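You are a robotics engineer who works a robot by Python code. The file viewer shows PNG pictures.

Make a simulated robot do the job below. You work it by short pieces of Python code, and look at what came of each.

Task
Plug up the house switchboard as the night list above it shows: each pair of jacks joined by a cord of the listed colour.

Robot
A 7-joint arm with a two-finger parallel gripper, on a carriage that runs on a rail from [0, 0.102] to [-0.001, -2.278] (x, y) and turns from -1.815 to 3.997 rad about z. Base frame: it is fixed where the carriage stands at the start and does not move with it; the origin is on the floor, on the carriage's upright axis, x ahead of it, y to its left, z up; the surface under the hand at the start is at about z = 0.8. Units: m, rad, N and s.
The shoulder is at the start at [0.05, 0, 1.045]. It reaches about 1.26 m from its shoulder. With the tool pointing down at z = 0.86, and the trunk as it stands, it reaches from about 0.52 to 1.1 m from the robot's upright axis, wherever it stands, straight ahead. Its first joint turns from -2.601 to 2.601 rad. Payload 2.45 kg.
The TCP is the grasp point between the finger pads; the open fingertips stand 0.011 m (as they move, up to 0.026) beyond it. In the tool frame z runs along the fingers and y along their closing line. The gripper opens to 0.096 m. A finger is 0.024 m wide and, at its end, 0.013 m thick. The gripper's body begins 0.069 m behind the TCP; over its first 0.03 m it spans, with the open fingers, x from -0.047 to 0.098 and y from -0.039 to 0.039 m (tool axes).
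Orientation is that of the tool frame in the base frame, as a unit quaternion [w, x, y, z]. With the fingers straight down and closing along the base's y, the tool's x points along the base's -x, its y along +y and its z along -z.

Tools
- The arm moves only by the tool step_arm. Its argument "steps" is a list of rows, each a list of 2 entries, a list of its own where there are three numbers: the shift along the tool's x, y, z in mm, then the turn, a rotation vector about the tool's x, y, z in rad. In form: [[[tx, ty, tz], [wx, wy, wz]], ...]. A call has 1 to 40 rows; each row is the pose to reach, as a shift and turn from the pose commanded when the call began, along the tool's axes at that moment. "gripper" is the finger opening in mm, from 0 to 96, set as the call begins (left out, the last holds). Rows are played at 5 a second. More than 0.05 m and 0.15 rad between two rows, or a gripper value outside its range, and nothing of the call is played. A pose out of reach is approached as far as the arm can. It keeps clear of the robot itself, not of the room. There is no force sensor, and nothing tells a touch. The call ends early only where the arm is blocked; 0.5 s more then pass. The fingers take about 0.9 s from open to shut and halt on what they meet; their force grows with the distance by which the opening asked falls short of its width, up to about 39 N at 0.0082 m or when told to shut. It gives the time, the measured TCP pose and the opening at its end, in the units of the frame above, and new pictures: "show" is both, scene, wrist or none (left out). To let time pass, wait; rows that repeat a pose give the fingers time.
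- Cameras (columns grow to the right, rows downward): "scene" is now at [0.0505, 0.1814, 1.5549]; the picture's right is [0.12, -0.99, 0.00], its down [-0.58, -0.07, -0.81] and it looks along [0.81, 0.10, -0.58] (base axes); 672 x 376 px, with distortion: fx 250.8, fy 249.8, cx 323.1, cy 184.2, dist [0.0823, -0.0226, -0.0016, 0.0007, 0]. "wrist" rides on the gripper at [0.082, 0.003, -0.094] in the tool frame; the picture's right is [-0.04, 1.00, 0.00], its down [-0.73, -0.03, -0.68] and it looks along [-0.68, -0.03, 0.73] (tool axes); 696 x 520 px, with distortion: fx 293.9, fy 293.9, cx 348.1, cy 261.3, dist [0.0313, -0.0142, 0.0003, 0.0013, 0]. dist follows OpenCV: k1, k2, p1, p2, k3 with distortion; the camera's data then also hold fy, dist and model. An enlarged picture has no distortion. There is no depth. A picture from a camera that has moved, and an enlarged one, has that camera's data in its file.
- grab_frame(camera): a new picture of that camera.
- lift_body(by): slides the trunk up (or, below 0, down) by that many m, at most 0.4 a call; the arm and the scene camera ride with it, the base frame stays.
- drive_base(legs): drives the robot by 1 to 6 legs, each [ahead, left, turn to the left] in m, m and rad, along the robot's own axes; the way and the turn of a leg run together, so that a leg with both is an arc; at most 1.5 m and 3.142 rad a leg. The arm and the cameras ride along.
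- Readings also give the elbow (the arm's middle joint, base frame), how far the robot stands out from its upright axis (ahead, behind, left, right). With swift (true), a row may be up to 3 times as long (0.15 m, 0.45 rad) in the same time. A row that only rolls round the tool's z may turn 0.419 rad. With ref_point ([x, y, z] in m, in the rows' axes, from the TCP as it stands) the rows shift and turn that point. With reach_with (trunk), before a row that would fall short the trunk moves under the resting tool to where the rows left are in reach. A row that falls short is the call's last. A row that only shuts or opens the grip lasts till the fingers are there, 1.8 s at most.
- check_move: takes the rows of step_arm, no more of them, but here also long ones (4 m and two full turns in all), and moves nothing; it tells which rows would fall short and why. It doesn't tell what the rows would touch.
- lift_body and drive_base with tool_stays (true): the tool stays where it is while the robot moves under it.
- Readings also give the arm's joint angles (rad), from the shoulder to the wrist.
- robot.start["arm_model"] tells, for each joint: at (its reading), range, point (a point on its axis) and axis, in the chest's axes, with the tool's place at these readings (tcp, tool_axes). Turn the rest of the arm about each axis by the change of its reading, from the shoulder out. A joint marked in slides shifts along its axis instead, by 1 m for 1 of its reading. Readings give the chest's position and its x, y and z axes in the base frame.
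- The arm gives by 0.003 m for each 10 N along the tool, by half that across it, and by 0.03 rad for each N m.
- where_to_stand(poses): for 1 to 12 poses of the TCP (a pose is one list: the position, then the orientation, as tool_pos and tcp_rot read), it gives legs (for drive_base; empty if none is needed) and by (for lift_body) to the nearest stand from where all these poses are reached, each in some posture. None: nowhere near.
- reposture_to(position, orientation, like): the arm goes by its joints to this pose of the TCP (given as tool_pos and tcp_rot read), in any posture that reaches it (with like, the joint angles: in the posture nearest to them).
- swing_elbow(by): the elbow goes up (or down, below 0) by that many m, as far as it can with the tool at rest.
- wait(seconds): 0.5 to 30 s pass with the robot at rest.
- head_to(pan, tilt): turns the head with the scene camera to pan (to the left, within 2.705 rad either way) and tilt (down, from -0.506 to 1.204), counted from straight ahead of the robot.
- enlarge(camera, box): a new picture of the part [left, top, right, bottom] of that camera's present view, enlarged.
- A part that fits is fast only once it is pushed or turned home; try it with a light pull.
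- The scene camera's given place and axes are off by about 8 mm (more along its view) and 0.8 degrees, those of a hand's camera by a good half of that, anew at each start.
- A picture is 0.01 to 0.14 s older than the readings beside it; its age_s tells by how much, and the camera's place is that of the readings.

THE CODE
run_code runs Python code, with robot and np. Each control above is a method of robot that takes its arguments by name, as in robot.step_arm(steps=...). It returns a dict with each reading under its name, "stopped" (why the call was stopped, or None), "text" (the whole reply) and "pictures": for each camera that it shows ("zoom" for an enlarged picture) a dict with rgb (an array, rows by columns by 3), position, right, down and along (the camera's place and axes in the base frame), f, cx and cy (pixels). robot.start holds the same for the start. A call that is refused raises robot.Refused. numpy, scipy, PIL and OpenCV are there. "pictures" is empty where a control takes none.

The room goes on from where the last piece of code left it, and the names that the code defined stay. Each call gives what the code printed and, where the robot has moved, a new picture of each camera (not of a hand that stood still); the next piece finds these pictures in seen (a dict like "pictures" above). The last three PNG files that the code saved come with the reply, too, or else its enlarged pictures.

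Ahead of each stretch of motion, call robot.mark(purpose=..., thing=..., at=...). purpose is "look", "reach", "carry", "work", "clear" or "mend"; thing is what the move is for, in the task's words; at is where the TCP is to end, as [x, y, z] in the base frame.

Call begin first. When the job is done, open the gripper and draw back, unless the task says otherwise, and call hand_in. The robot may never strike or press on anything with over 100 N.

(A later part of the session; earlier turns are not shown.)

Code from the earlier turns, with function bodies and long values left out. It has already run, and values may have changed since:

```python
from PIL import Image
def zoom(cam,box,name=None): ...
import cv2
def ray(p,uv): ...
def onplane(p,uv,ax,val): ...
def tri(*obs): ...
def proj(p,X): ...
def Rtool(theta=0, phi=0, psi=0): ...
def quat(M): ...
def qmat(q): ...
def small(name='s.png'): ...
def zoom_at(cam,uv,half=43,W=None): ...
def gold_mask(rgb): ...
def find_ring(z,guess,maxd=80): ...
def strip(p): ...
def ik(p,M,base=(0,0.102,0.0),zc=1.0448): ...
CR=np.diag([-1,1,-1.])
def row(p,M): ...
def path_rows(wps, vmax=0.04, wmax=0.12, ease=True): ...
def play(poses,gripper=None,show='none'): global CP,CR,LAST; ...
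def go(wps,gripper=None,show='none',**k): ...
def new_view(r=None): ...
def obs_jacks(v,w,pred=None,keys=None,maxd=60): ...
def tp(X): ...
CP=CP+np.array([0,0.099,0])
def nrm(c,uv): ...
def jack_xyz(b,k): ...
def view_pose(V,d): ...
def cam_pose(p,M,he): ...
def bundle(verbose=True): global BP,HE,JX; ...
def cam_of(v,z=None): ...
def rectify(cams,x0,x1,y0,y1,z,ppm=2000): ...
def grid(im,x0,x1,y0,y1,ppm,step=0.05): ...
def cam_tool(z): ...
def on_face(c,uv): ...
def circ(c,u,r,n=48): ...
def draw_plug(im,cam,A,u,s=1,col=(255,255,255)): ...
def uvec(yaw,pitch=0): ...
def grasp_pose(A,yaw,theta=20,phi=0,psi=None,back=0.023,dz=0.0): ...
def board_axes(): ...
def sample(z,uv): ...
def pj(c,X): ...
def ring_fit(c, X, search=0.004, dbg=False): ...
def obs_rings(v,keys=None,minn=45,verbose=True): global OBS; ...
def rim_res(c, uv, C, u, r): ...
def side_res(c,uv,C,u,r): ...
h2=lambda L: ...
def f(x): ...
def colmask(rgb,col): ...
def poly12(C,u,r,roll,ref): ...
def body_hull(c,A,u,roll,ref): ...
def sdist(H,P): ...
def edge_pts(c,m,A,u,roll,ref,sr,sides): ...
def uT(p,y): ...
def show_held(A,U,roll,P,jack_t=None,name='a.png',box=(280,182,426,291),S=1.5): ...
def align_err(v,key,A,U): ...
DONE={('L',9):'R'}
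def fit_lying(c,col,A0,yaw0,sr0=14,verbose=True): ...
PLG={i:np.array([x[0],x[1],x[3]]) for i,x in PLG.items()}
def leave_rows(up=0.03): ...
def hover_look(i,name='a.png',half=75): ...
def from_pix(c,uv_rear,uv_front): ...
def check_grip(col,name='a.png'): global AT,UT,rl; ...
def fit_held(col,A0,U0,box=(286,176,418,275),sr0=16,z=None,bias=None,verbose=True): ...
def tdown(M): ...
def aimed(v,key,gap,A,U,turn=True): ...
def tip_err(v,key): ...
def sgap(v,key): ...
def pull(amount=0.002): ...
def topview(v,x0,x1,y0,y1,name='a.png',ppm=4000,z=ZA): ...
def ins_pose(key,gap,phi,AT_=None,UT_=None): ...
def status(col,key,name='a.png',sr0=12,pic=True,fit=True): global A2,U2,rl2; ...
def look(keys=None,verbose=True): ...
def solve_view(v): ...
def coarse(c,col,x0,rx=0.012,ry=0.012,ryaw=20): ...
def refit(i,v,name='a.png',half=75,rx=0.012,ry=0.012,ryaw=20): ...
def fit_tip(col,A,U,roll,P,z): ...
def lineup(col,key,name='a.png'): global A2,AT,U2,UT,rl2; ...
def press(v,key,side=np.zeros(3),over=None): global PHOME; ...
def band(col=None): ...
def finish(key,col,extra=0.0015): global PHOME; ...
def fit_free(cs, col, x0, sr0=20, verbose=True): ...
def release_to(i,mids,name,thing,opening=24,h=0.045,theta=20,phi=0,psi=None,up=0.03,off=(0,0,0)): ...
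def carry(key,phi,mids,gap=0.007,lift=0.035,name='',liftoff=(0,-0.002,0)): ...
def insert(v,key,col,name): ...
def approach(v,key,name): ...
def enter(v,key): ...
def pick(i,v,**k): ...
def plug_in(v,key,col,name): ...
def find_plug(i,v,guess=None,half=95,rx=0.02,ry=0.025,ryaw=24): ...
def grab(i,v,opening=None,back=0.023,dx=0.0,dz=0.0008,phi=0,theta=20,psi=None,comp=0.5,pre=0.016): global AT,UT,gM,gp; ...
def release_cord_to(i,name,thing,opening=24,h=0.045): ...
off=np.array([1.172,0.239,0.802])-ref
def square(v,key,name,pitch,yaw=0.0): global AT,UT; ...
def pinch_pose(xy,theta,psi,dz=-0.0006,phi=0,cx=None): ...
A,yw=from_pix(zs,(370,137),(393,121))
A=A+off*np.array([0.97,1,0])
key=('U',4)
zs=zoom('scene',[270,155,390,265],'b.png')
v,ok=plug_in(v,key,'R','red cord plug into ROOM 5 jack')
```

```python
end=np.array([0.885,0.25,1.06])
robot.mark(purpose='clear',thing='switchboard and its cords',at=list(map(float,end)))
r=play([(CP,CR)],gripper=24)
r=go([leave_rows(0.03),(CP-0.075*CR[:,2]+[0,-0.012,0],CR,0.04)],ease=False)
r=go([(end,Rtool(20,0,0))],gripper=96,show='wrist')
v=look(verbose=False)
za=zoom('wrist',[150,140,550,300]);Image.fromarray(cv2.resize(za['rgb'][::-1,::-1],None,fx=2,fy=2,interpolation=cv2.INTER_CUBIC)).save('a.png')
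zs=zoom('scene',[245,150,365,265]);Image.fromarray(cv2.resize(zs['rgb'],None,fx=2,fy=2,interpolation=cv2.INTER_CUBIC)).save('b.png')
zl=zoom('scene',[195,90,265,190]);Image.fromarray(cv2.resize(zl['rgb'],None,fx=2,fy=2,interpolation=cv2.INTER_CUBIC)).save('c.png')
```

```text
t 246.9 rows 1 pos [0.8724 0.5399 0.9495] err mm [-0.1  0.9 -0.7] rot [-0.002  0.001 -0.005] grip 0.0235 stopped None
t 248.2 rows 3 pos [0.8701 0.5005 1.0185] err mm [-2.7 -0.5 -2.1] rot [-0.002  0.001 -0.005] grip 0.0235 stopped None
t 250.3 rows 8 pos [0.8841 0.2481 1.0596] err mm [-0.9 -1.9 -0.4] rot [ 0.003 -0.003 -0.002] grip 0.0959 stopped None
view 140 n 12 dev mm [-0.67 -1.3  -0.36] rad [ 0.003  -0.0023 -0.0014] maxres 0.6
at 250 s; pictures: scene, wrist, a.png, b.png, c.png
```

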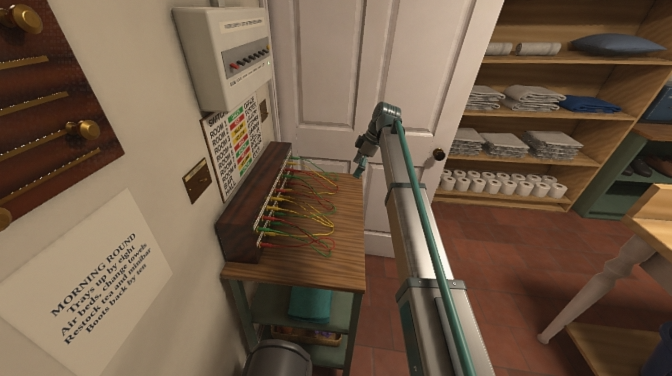

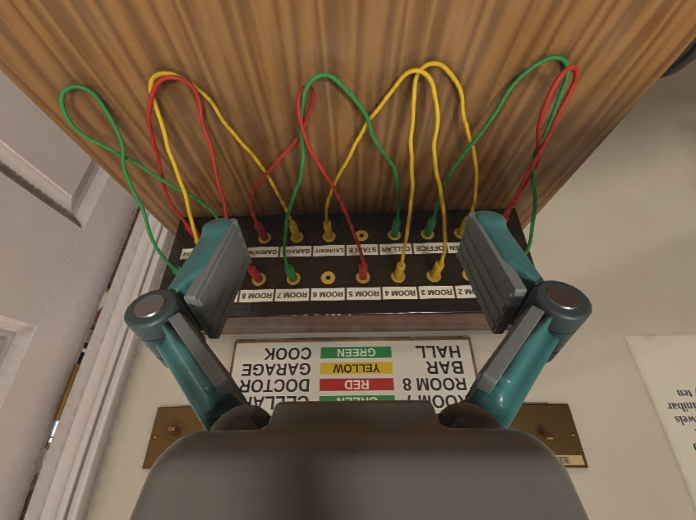

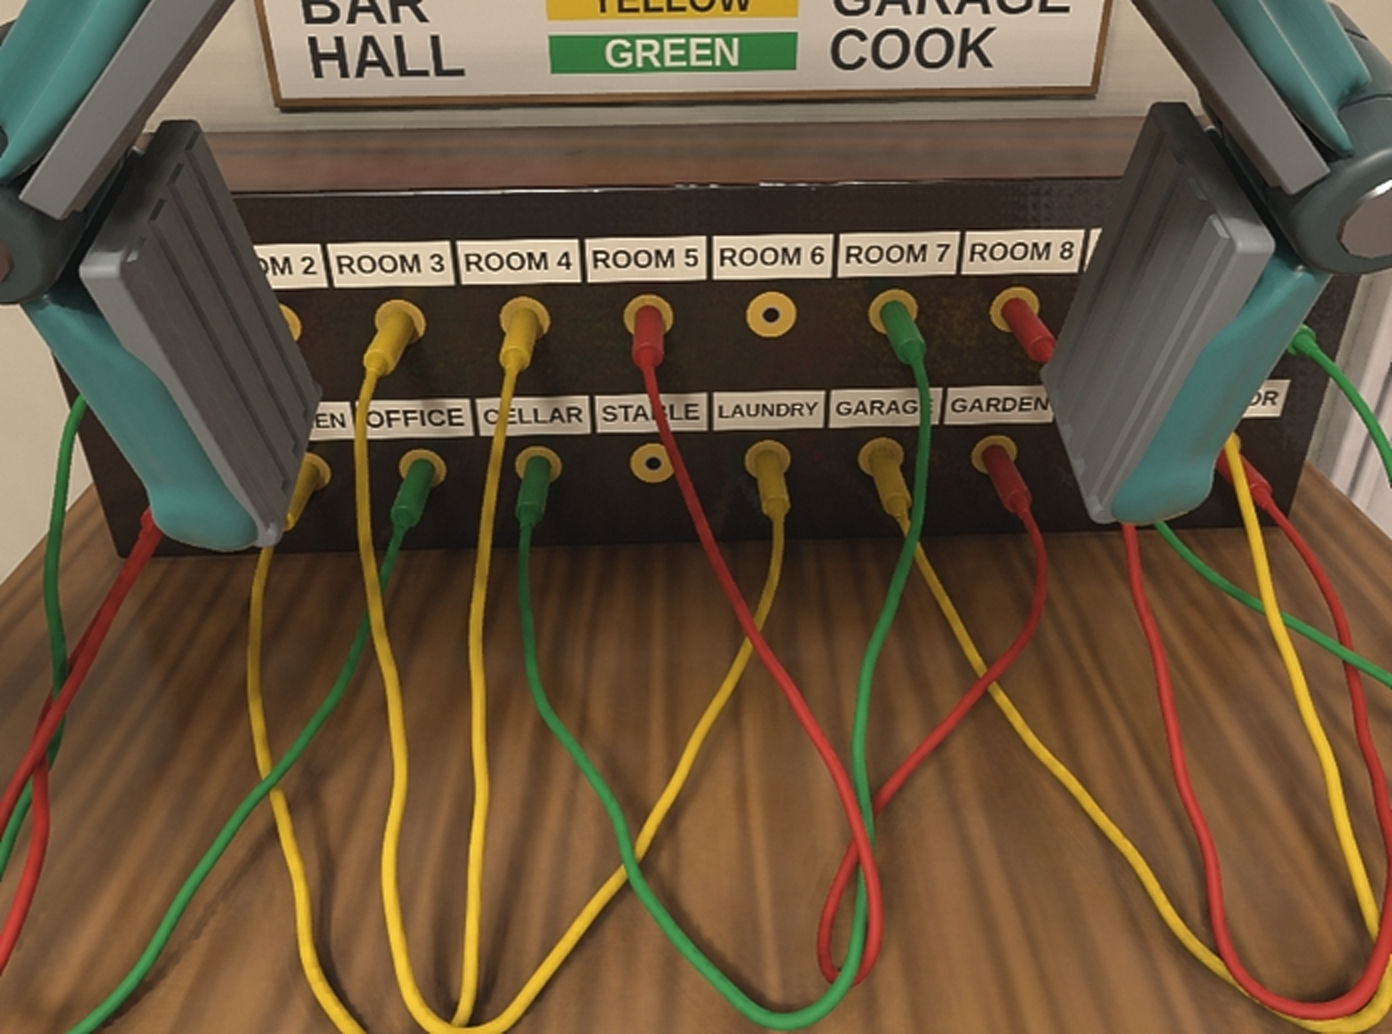

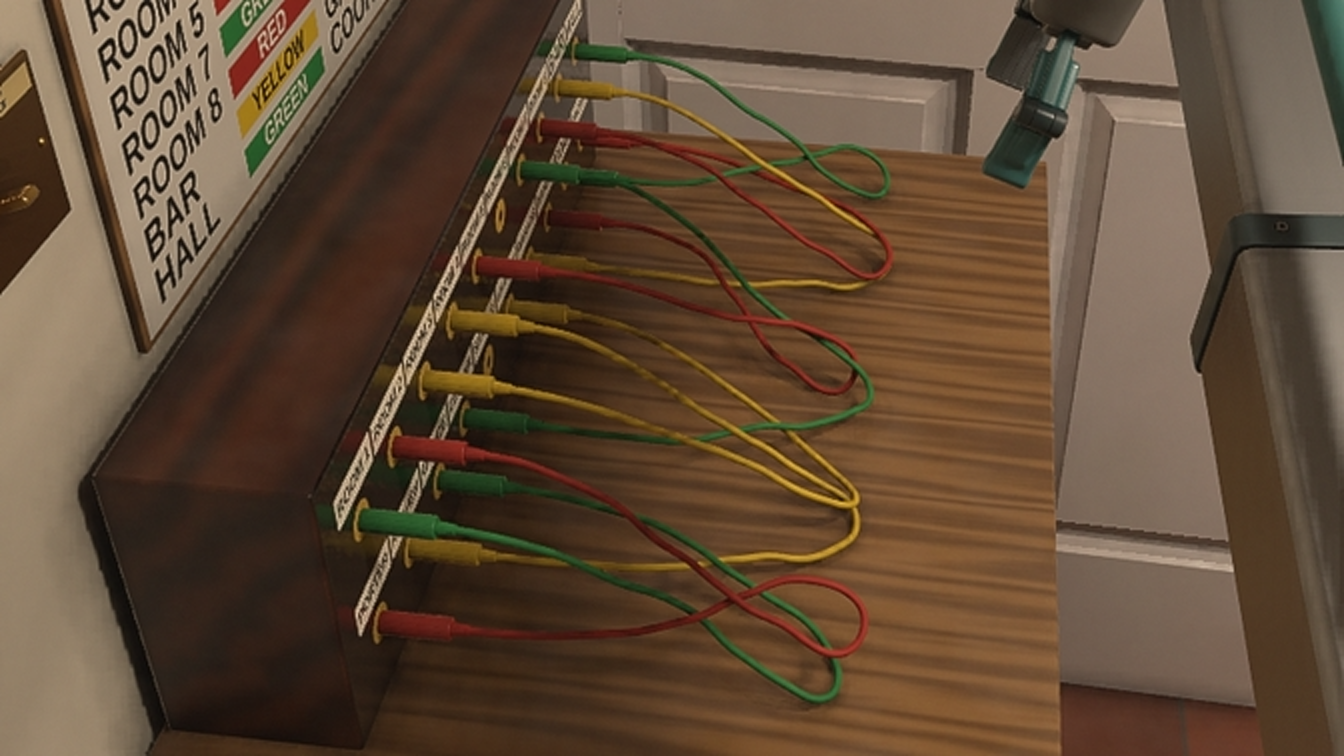

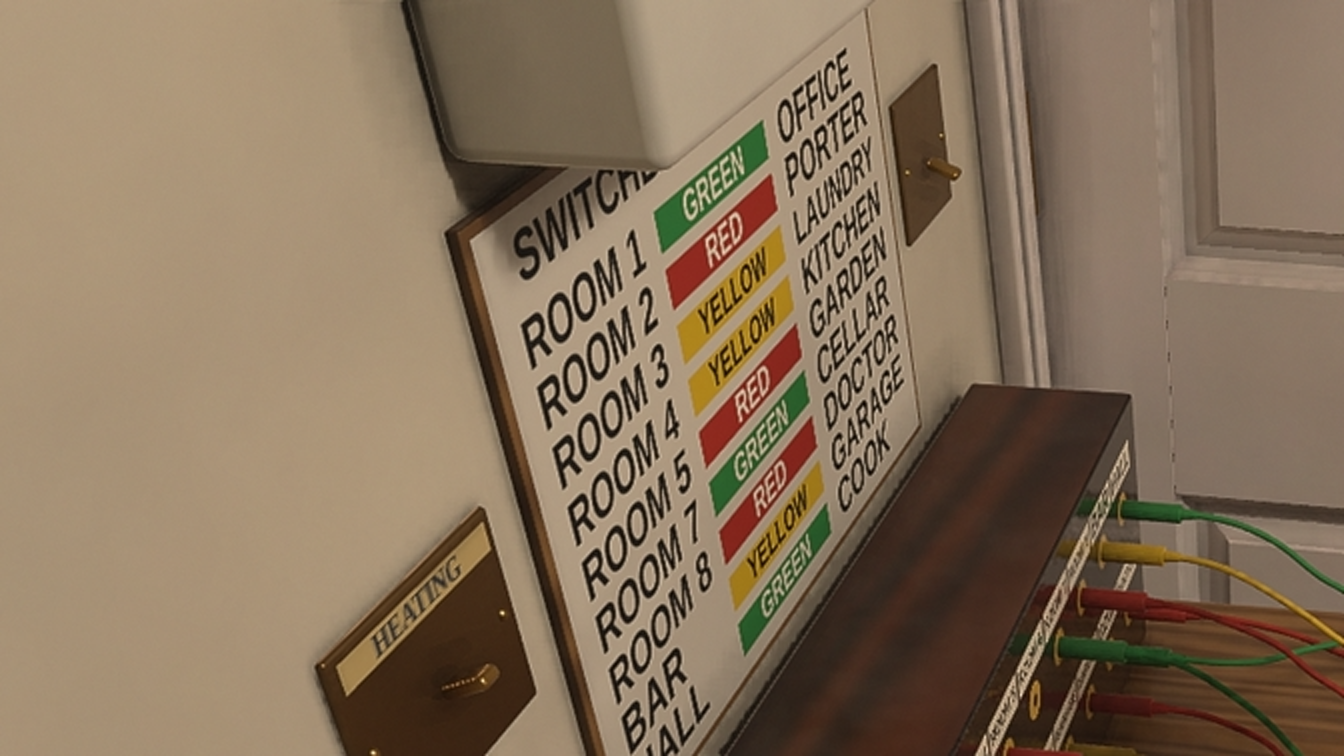

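```python
def big(cam,box,name,flip=False):
    z=zoom(cam,box);im=z['rgb'][::-1,::-1] if flip else z['rgb']
    Image.fromarray(cv2.resize((255*(im/255.)**0.75).astype(np.uint8),None,fx=2,fy=2,interpolation=cv2.INTER_CUBIC)).save(name)
big('scene',[262,150,312,208],'a.png')
big('scene',[245,196,300,255],'b.png')
big('wrist',[360,45,500,150],'c.png',True)
```

```text
at 250 s; pictures: a.png, b.png, c.png
```

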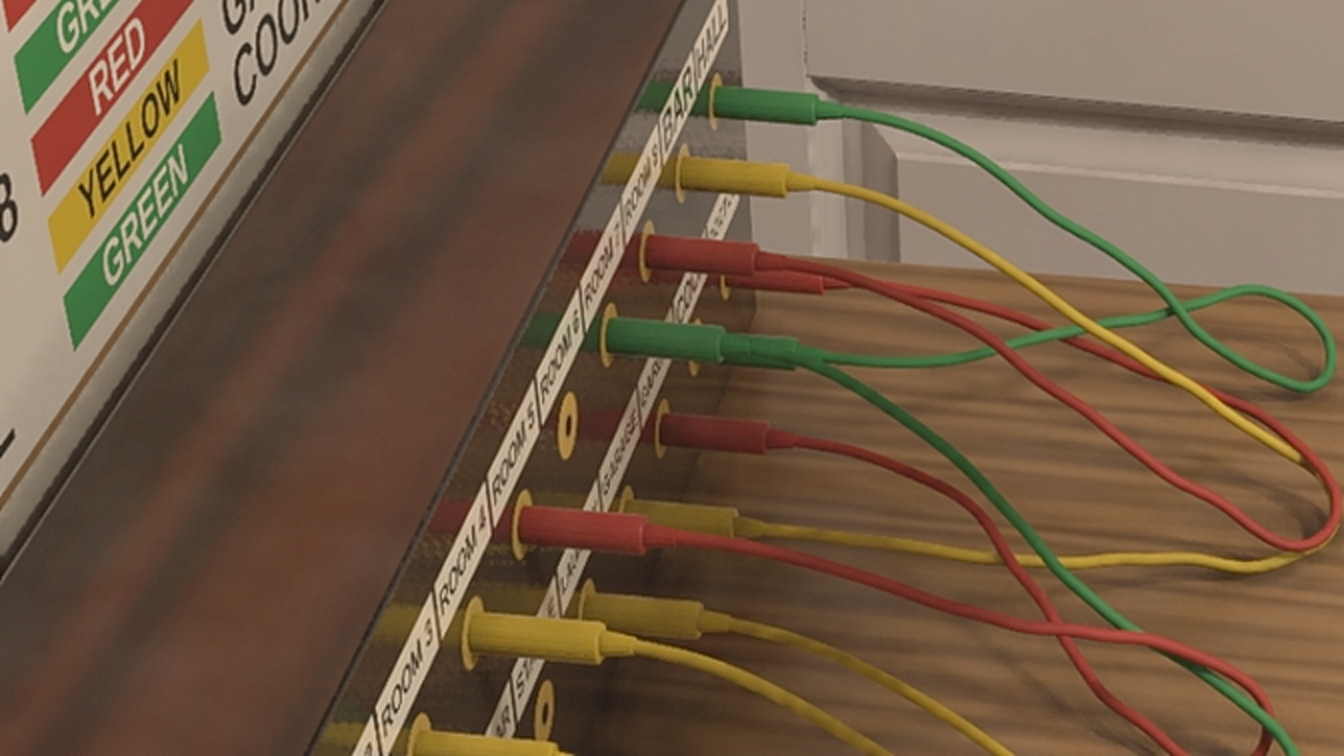

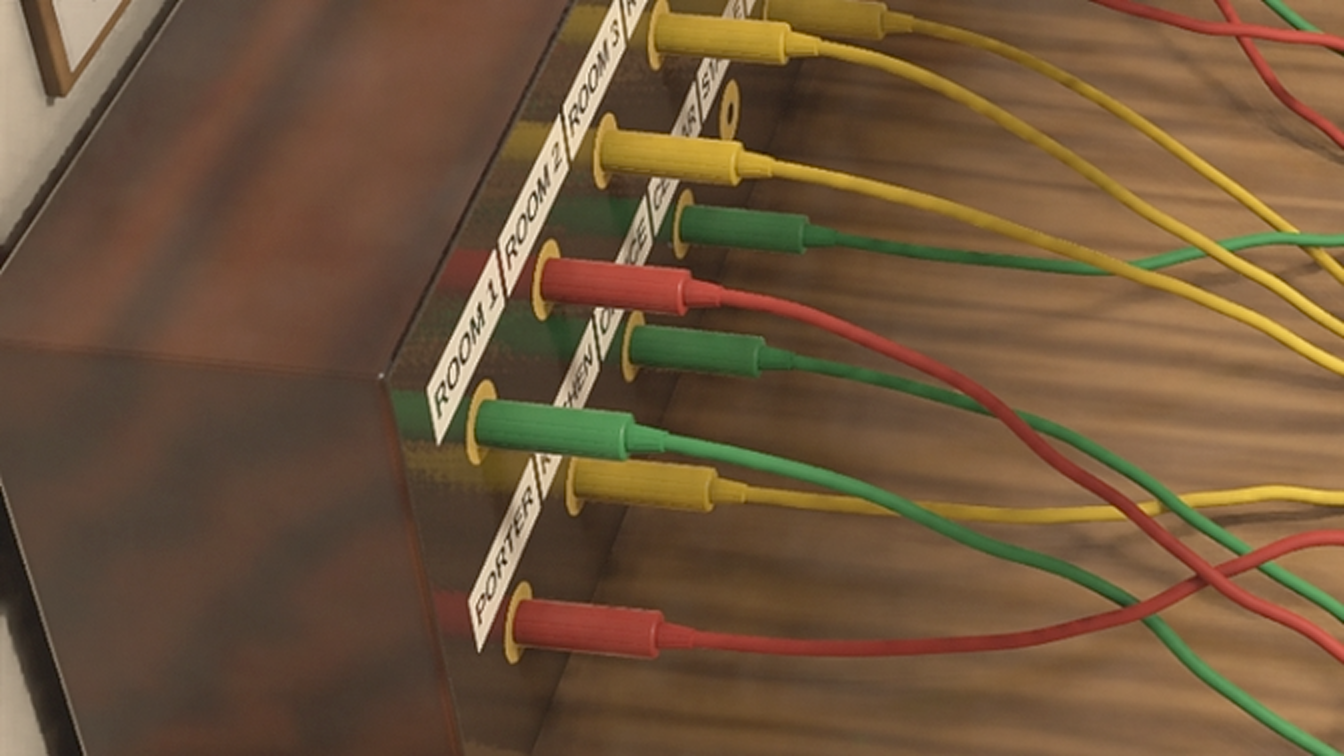

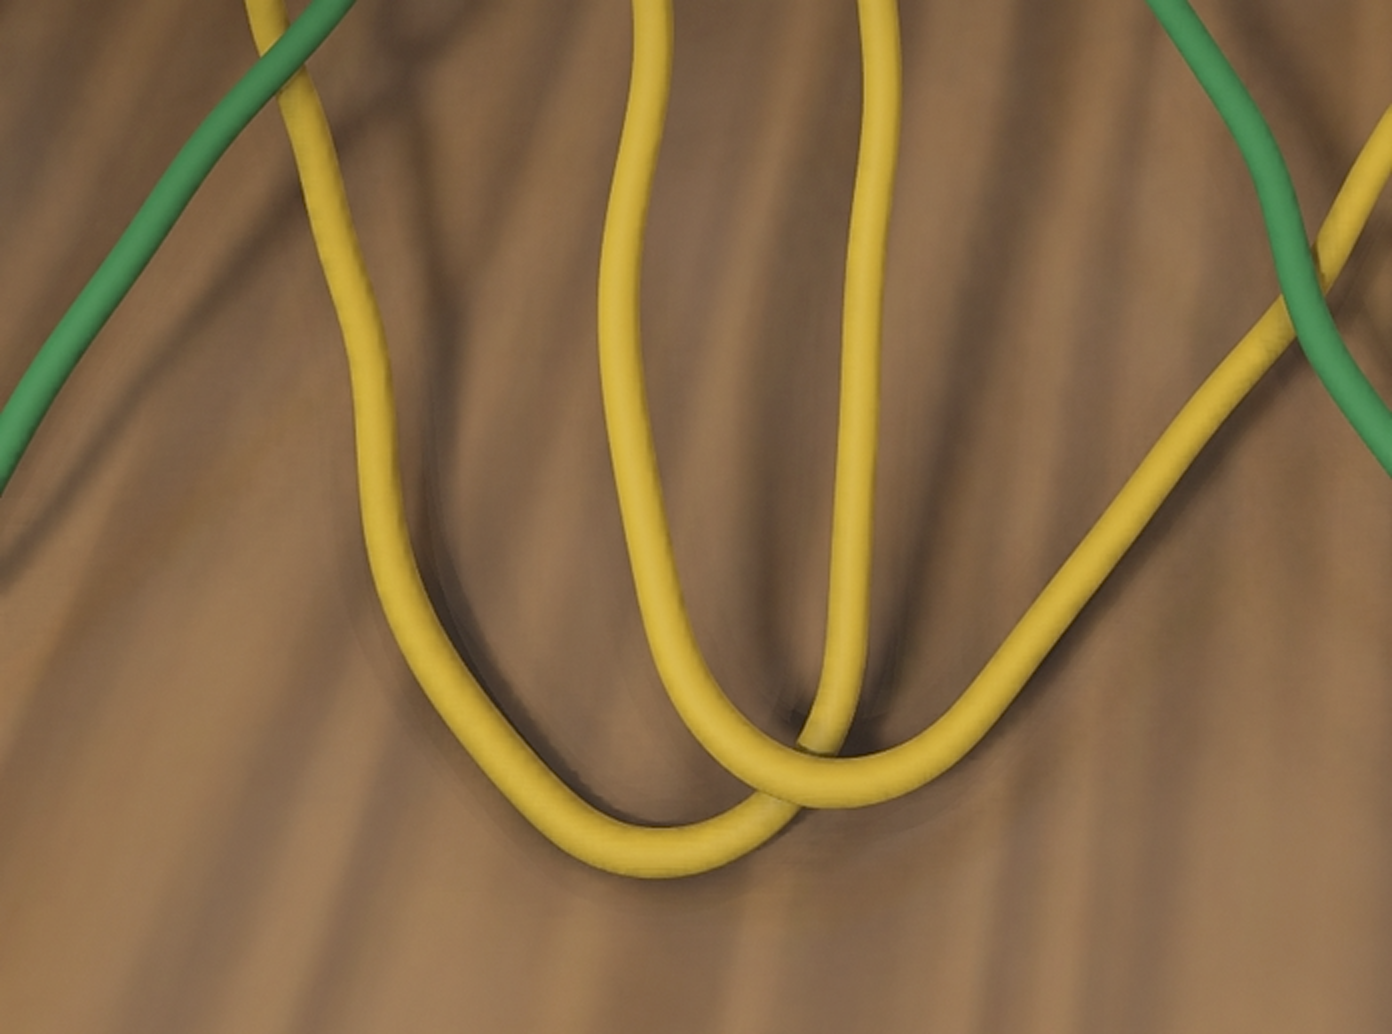

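Request:
hand_in()

```text
Handed in.
```

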